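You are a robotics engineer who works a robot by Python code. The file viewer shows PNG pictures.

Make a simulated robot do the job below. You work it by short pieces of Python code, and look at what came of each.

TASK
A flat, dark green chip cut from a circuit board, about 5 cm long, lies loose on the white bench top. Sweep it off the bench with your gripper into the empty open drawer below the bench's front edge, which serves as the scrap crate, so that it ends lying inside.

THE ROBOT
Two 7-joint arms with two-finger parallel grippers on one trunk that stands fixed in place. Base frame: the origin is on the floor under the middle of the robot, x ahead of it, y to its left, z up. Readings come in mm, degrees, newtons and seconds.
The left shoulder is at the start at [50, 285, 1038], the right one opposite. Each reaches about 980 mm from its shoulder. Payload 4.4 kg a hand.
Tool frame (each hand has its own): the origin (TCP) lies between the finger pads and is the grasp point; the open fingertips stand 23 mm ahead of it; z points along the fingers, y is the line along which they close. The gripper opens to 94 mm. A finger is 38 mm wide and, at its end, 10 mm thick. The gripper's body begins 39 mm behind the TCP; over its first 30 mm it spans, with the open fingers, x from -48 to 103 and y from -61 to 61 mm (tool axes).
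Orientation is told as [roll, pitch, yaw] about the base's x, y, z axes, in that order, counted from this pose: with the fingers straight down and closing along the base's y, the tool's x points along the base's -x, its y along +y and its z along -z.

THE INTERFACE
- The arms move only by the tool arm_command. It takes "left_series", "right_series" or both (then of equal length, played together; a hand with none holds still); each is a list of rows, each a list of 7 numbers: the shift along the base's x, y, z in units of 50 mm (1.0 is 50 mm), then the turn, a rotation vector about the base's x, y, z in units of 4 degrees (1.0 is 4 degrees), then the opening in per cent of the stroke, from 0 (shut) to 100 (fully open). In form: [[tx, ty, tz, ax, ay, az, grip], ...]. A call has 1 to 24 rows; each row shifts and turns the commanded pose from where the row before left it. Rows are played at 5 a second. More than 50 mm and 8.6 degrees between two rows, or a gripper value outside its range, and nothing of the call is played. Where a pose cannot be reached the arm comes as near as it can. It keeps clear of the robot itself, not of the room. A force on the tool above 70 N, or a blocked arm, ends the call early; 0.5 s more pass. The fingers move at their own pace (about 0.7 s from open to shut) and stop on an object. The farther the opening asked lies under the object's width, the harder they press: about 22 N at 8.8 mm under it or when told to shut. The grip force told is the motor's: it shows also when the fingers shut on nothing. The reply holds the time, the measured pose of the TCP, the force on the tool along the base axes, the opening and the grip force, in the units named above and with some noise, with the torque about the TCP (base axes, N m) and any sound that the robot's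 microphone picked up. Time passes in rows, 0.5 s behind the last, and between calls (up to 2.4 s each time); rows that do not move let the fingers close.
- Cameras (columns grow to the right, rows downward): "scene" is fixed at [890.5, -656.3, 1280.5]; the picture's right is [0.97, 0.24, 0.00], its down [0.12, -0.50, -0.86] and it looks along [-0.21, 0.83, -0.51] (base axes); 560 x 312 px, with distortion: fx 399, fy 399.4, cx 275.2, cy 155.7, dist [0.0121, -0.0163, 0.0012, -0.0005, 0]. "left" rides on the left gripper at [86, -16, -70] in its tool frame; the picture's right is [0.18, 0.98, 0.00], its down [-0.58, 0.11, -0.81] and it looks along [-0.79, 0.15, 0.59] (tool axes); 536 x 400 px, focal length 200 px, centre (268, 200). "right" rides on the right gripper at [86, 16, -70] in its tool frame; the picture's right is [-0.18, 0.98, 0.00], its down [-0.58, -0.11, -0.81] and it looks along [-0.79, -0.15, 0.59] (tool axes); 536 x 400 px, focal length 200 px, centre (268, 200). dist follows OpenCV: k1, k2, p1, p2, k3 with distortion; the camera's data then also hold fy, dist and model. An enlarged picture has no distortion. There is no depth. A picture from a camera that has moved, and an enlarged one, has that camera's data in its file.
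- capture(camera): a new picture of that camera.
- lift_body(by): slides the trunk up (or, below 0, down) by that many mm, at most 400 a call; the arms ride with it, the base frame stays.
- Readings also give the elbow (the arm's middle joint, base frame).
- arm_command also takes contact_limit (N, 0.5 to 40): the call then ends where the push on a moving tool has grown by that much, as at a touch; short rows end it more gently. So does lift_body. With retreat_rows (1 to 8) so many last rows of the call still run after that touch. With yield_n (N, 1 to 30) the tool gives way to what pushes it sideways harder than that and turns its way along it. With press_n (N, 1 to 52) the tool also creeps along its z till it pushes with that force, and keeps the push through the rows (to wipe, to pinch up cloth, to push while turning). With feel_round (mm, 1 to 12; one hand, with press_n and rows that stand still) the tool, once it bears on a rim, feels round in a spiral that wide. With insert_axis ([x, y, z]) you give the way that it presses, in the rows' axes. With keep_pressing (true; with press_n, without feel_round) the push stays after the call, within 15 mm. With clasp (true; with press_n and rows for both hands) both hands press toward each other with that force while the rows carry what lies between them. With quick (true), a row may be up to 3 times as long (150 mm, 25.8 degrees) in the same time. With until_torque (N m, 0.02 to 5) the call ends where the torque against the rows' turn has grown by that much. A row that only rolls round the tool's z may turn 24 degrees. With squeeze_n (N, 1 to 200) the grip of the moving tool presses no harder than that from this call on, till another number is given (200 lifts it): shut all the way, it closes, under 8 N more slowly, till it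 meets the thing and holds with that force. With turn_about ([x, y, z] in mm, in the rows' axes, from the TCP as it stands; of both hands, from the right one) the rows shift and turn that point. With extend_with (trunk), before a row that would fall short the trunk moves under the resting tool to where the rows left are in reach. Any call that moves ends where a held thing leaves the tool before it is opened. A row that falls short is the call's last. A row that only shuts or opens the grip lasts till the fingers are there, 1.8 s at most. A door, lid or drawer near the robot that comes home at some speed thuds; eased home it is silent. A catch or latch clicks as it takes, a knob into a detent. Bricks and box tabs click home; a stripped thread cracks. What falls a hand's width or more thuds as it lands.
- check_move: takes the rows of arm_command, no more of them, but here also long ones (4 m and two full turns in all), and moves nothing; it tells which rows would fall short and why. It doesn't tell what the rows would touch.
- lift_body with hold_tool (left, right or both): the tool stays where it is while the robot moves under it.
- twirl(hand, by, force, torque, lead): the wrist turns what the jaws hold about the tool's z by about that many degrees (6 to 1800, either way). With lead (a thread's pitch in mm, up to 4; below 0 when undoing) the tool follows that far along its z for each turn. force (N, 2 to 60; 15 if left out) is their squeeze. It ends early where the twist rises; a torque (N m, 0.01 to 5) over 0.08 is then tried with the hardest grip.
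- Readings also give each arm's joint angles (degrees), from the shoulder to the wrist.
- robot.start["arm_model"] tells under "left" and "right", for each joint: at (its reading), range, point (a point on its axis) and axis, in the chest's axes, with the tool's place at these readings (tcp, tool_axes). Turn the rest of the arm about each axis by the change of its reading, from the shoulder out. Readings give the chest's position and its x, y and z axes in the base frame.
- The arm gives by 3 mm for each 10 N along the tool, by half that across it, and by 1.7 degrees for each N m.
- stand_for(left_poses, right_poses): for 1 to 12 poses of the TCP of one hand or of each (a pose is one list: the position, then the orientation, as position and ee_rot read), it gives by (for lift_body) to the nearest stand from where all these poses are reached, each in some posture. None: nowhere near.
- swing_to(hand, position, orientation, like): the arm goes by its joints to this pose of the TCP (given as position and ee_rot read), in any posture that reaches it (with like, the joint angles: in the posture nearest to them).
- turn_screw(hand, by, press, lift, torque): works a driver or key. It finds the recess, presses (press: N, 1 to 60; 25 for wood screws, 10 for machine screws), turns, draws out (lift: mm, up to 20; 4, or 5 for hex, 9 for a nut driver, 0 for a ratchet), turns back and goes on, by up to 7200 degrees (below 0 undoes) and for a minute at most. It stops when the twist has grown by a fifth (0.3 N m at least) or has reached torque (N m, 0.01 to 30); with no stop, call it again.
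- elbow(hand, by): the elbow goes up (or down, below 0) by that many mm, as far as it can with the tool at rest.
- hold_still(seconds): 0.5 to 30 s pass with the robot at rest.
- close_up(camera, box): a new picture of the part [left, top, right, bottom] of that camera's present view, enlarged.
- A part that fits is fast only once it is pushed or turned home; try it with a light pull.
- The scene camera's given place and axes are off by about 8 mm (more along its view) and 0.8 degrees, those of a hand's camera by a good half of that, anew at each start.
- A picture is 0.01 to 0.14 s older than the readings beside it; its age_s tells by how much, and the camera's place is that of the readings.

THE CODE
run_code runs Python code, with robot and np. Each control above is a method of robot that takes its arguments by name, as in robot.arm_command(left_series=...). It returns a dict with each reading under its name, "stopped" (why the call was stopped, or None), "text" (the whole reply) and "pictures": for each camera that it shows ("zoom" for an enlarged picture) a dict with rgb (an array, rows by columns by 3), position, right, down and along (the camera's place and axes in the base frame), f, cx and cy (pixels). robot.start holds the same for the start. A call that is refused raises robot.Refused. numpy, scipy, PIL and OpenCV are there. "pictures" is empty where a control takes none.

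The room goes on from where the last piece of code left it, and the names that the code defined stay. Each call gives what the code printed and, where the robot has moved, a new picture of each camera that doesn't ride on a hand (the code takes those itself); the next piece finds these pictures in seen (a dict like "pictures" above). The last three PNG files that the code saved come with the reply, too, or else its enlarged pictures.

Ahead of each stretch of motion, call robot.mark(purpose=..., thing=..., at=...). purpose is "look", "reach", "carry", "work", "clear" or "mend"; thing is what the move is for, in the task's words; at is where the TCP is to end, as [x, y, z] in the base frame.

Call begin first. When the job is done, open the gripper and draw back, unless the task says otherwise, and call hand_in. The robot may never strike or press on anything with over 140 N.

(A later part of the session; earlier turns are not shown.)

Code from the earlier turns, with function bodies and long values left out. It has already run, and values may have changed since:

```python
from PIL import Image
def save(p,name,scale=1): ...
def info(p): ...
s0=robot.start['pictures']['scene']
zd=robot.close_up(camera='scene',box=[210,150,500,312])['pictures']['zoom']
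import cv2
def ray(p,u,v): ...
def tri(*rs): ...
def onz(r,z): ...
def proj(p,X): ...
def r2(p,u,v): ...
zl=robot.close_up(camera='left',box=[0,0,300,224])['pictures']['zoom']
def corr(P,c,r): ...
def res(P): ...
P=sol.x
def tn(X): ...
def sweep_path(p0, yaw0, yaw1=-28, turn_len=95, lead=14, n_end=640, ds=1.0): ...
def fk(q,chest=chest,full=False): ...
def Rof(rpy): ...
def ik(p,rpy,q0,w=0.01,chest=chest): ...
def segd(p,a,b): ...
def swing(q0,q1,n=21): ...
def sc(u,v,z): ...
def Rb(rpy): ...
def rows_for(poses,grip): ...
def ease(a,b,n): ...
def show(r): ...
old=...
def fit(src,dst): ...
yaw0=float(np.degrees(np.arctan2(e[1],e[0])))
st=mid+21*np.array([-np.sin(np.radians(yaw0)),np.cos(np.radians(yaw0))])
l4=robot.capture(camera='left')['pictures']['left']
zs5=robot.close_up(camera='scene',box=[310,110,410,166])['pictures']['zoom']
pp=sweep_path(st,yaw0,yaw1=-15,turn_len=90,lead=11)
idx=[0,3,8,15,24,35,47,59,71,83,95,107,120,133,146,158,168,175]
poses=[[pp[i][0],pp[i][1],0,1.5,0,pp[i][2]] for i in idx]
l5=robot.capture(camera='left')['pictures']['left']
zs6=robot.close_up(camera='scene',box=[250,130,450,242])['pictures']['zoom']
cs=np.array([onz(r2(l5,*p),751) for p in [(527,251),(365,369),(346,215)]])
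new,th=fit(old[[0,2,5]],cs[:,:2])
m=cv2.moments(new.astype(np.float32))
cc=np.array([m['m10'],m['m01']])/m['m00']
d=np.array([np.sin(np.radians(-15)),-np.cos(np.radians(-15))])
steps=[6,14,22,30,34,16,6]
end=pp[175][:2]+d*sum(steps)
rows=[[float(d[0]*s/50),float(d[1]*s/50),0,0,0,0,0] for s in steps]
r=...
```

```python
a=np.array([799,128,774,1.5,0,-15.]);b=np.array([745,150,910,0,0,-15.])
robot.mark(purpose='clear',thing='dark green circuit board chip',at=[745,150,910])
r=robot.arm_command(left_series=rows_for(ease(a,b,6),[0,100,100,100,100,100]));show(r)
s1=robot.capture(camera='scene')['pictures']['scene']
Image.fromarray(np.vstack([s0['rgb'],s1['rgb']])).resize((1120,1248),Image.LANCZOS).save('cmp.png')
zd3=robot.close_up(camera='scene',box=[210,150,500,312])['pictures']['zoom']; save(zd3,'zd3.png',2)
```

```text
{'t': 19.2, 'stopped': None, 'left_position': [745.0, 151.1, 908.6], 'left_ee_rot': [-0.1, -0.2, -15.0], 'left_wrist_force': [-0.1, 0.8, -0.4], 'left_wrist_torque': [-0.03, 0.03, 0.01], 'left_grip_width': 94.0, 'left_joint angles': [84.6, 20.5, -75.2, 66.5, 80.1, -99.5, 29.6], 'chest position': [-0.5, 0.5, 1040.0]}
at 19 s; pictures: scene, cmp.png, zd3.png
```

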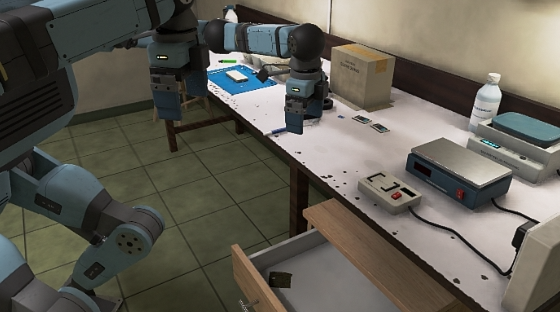

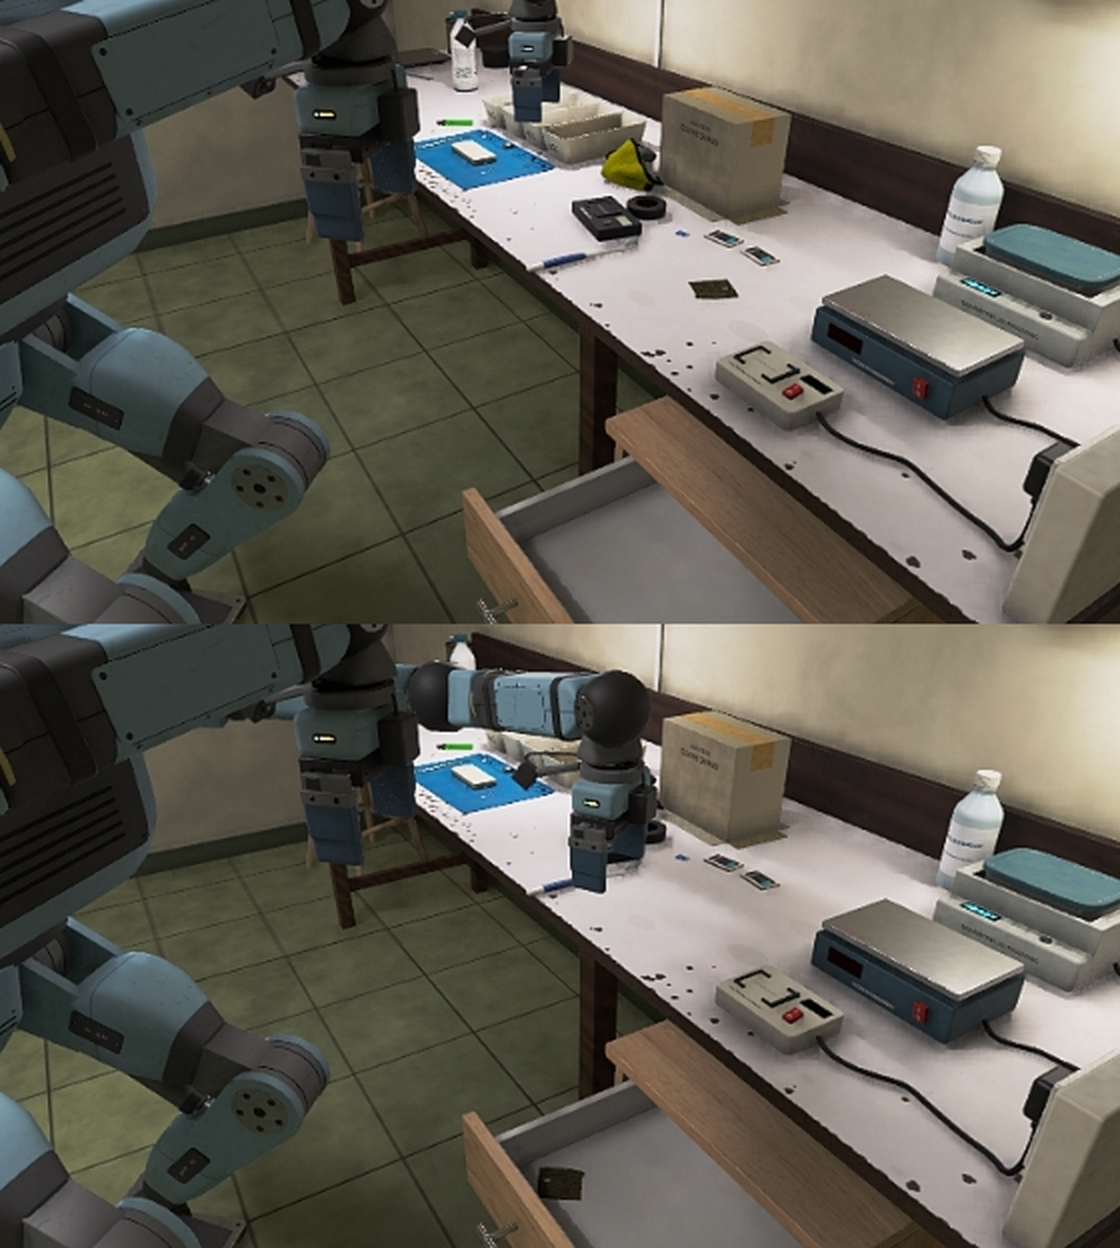

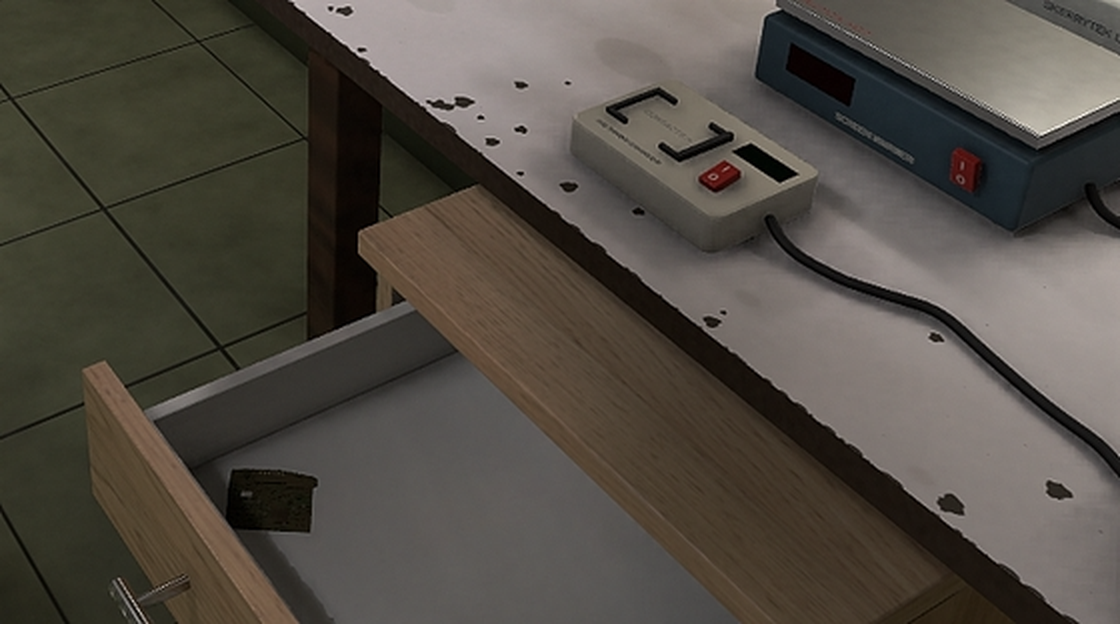

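Request:
hand_in()

```text
Handed in.
```

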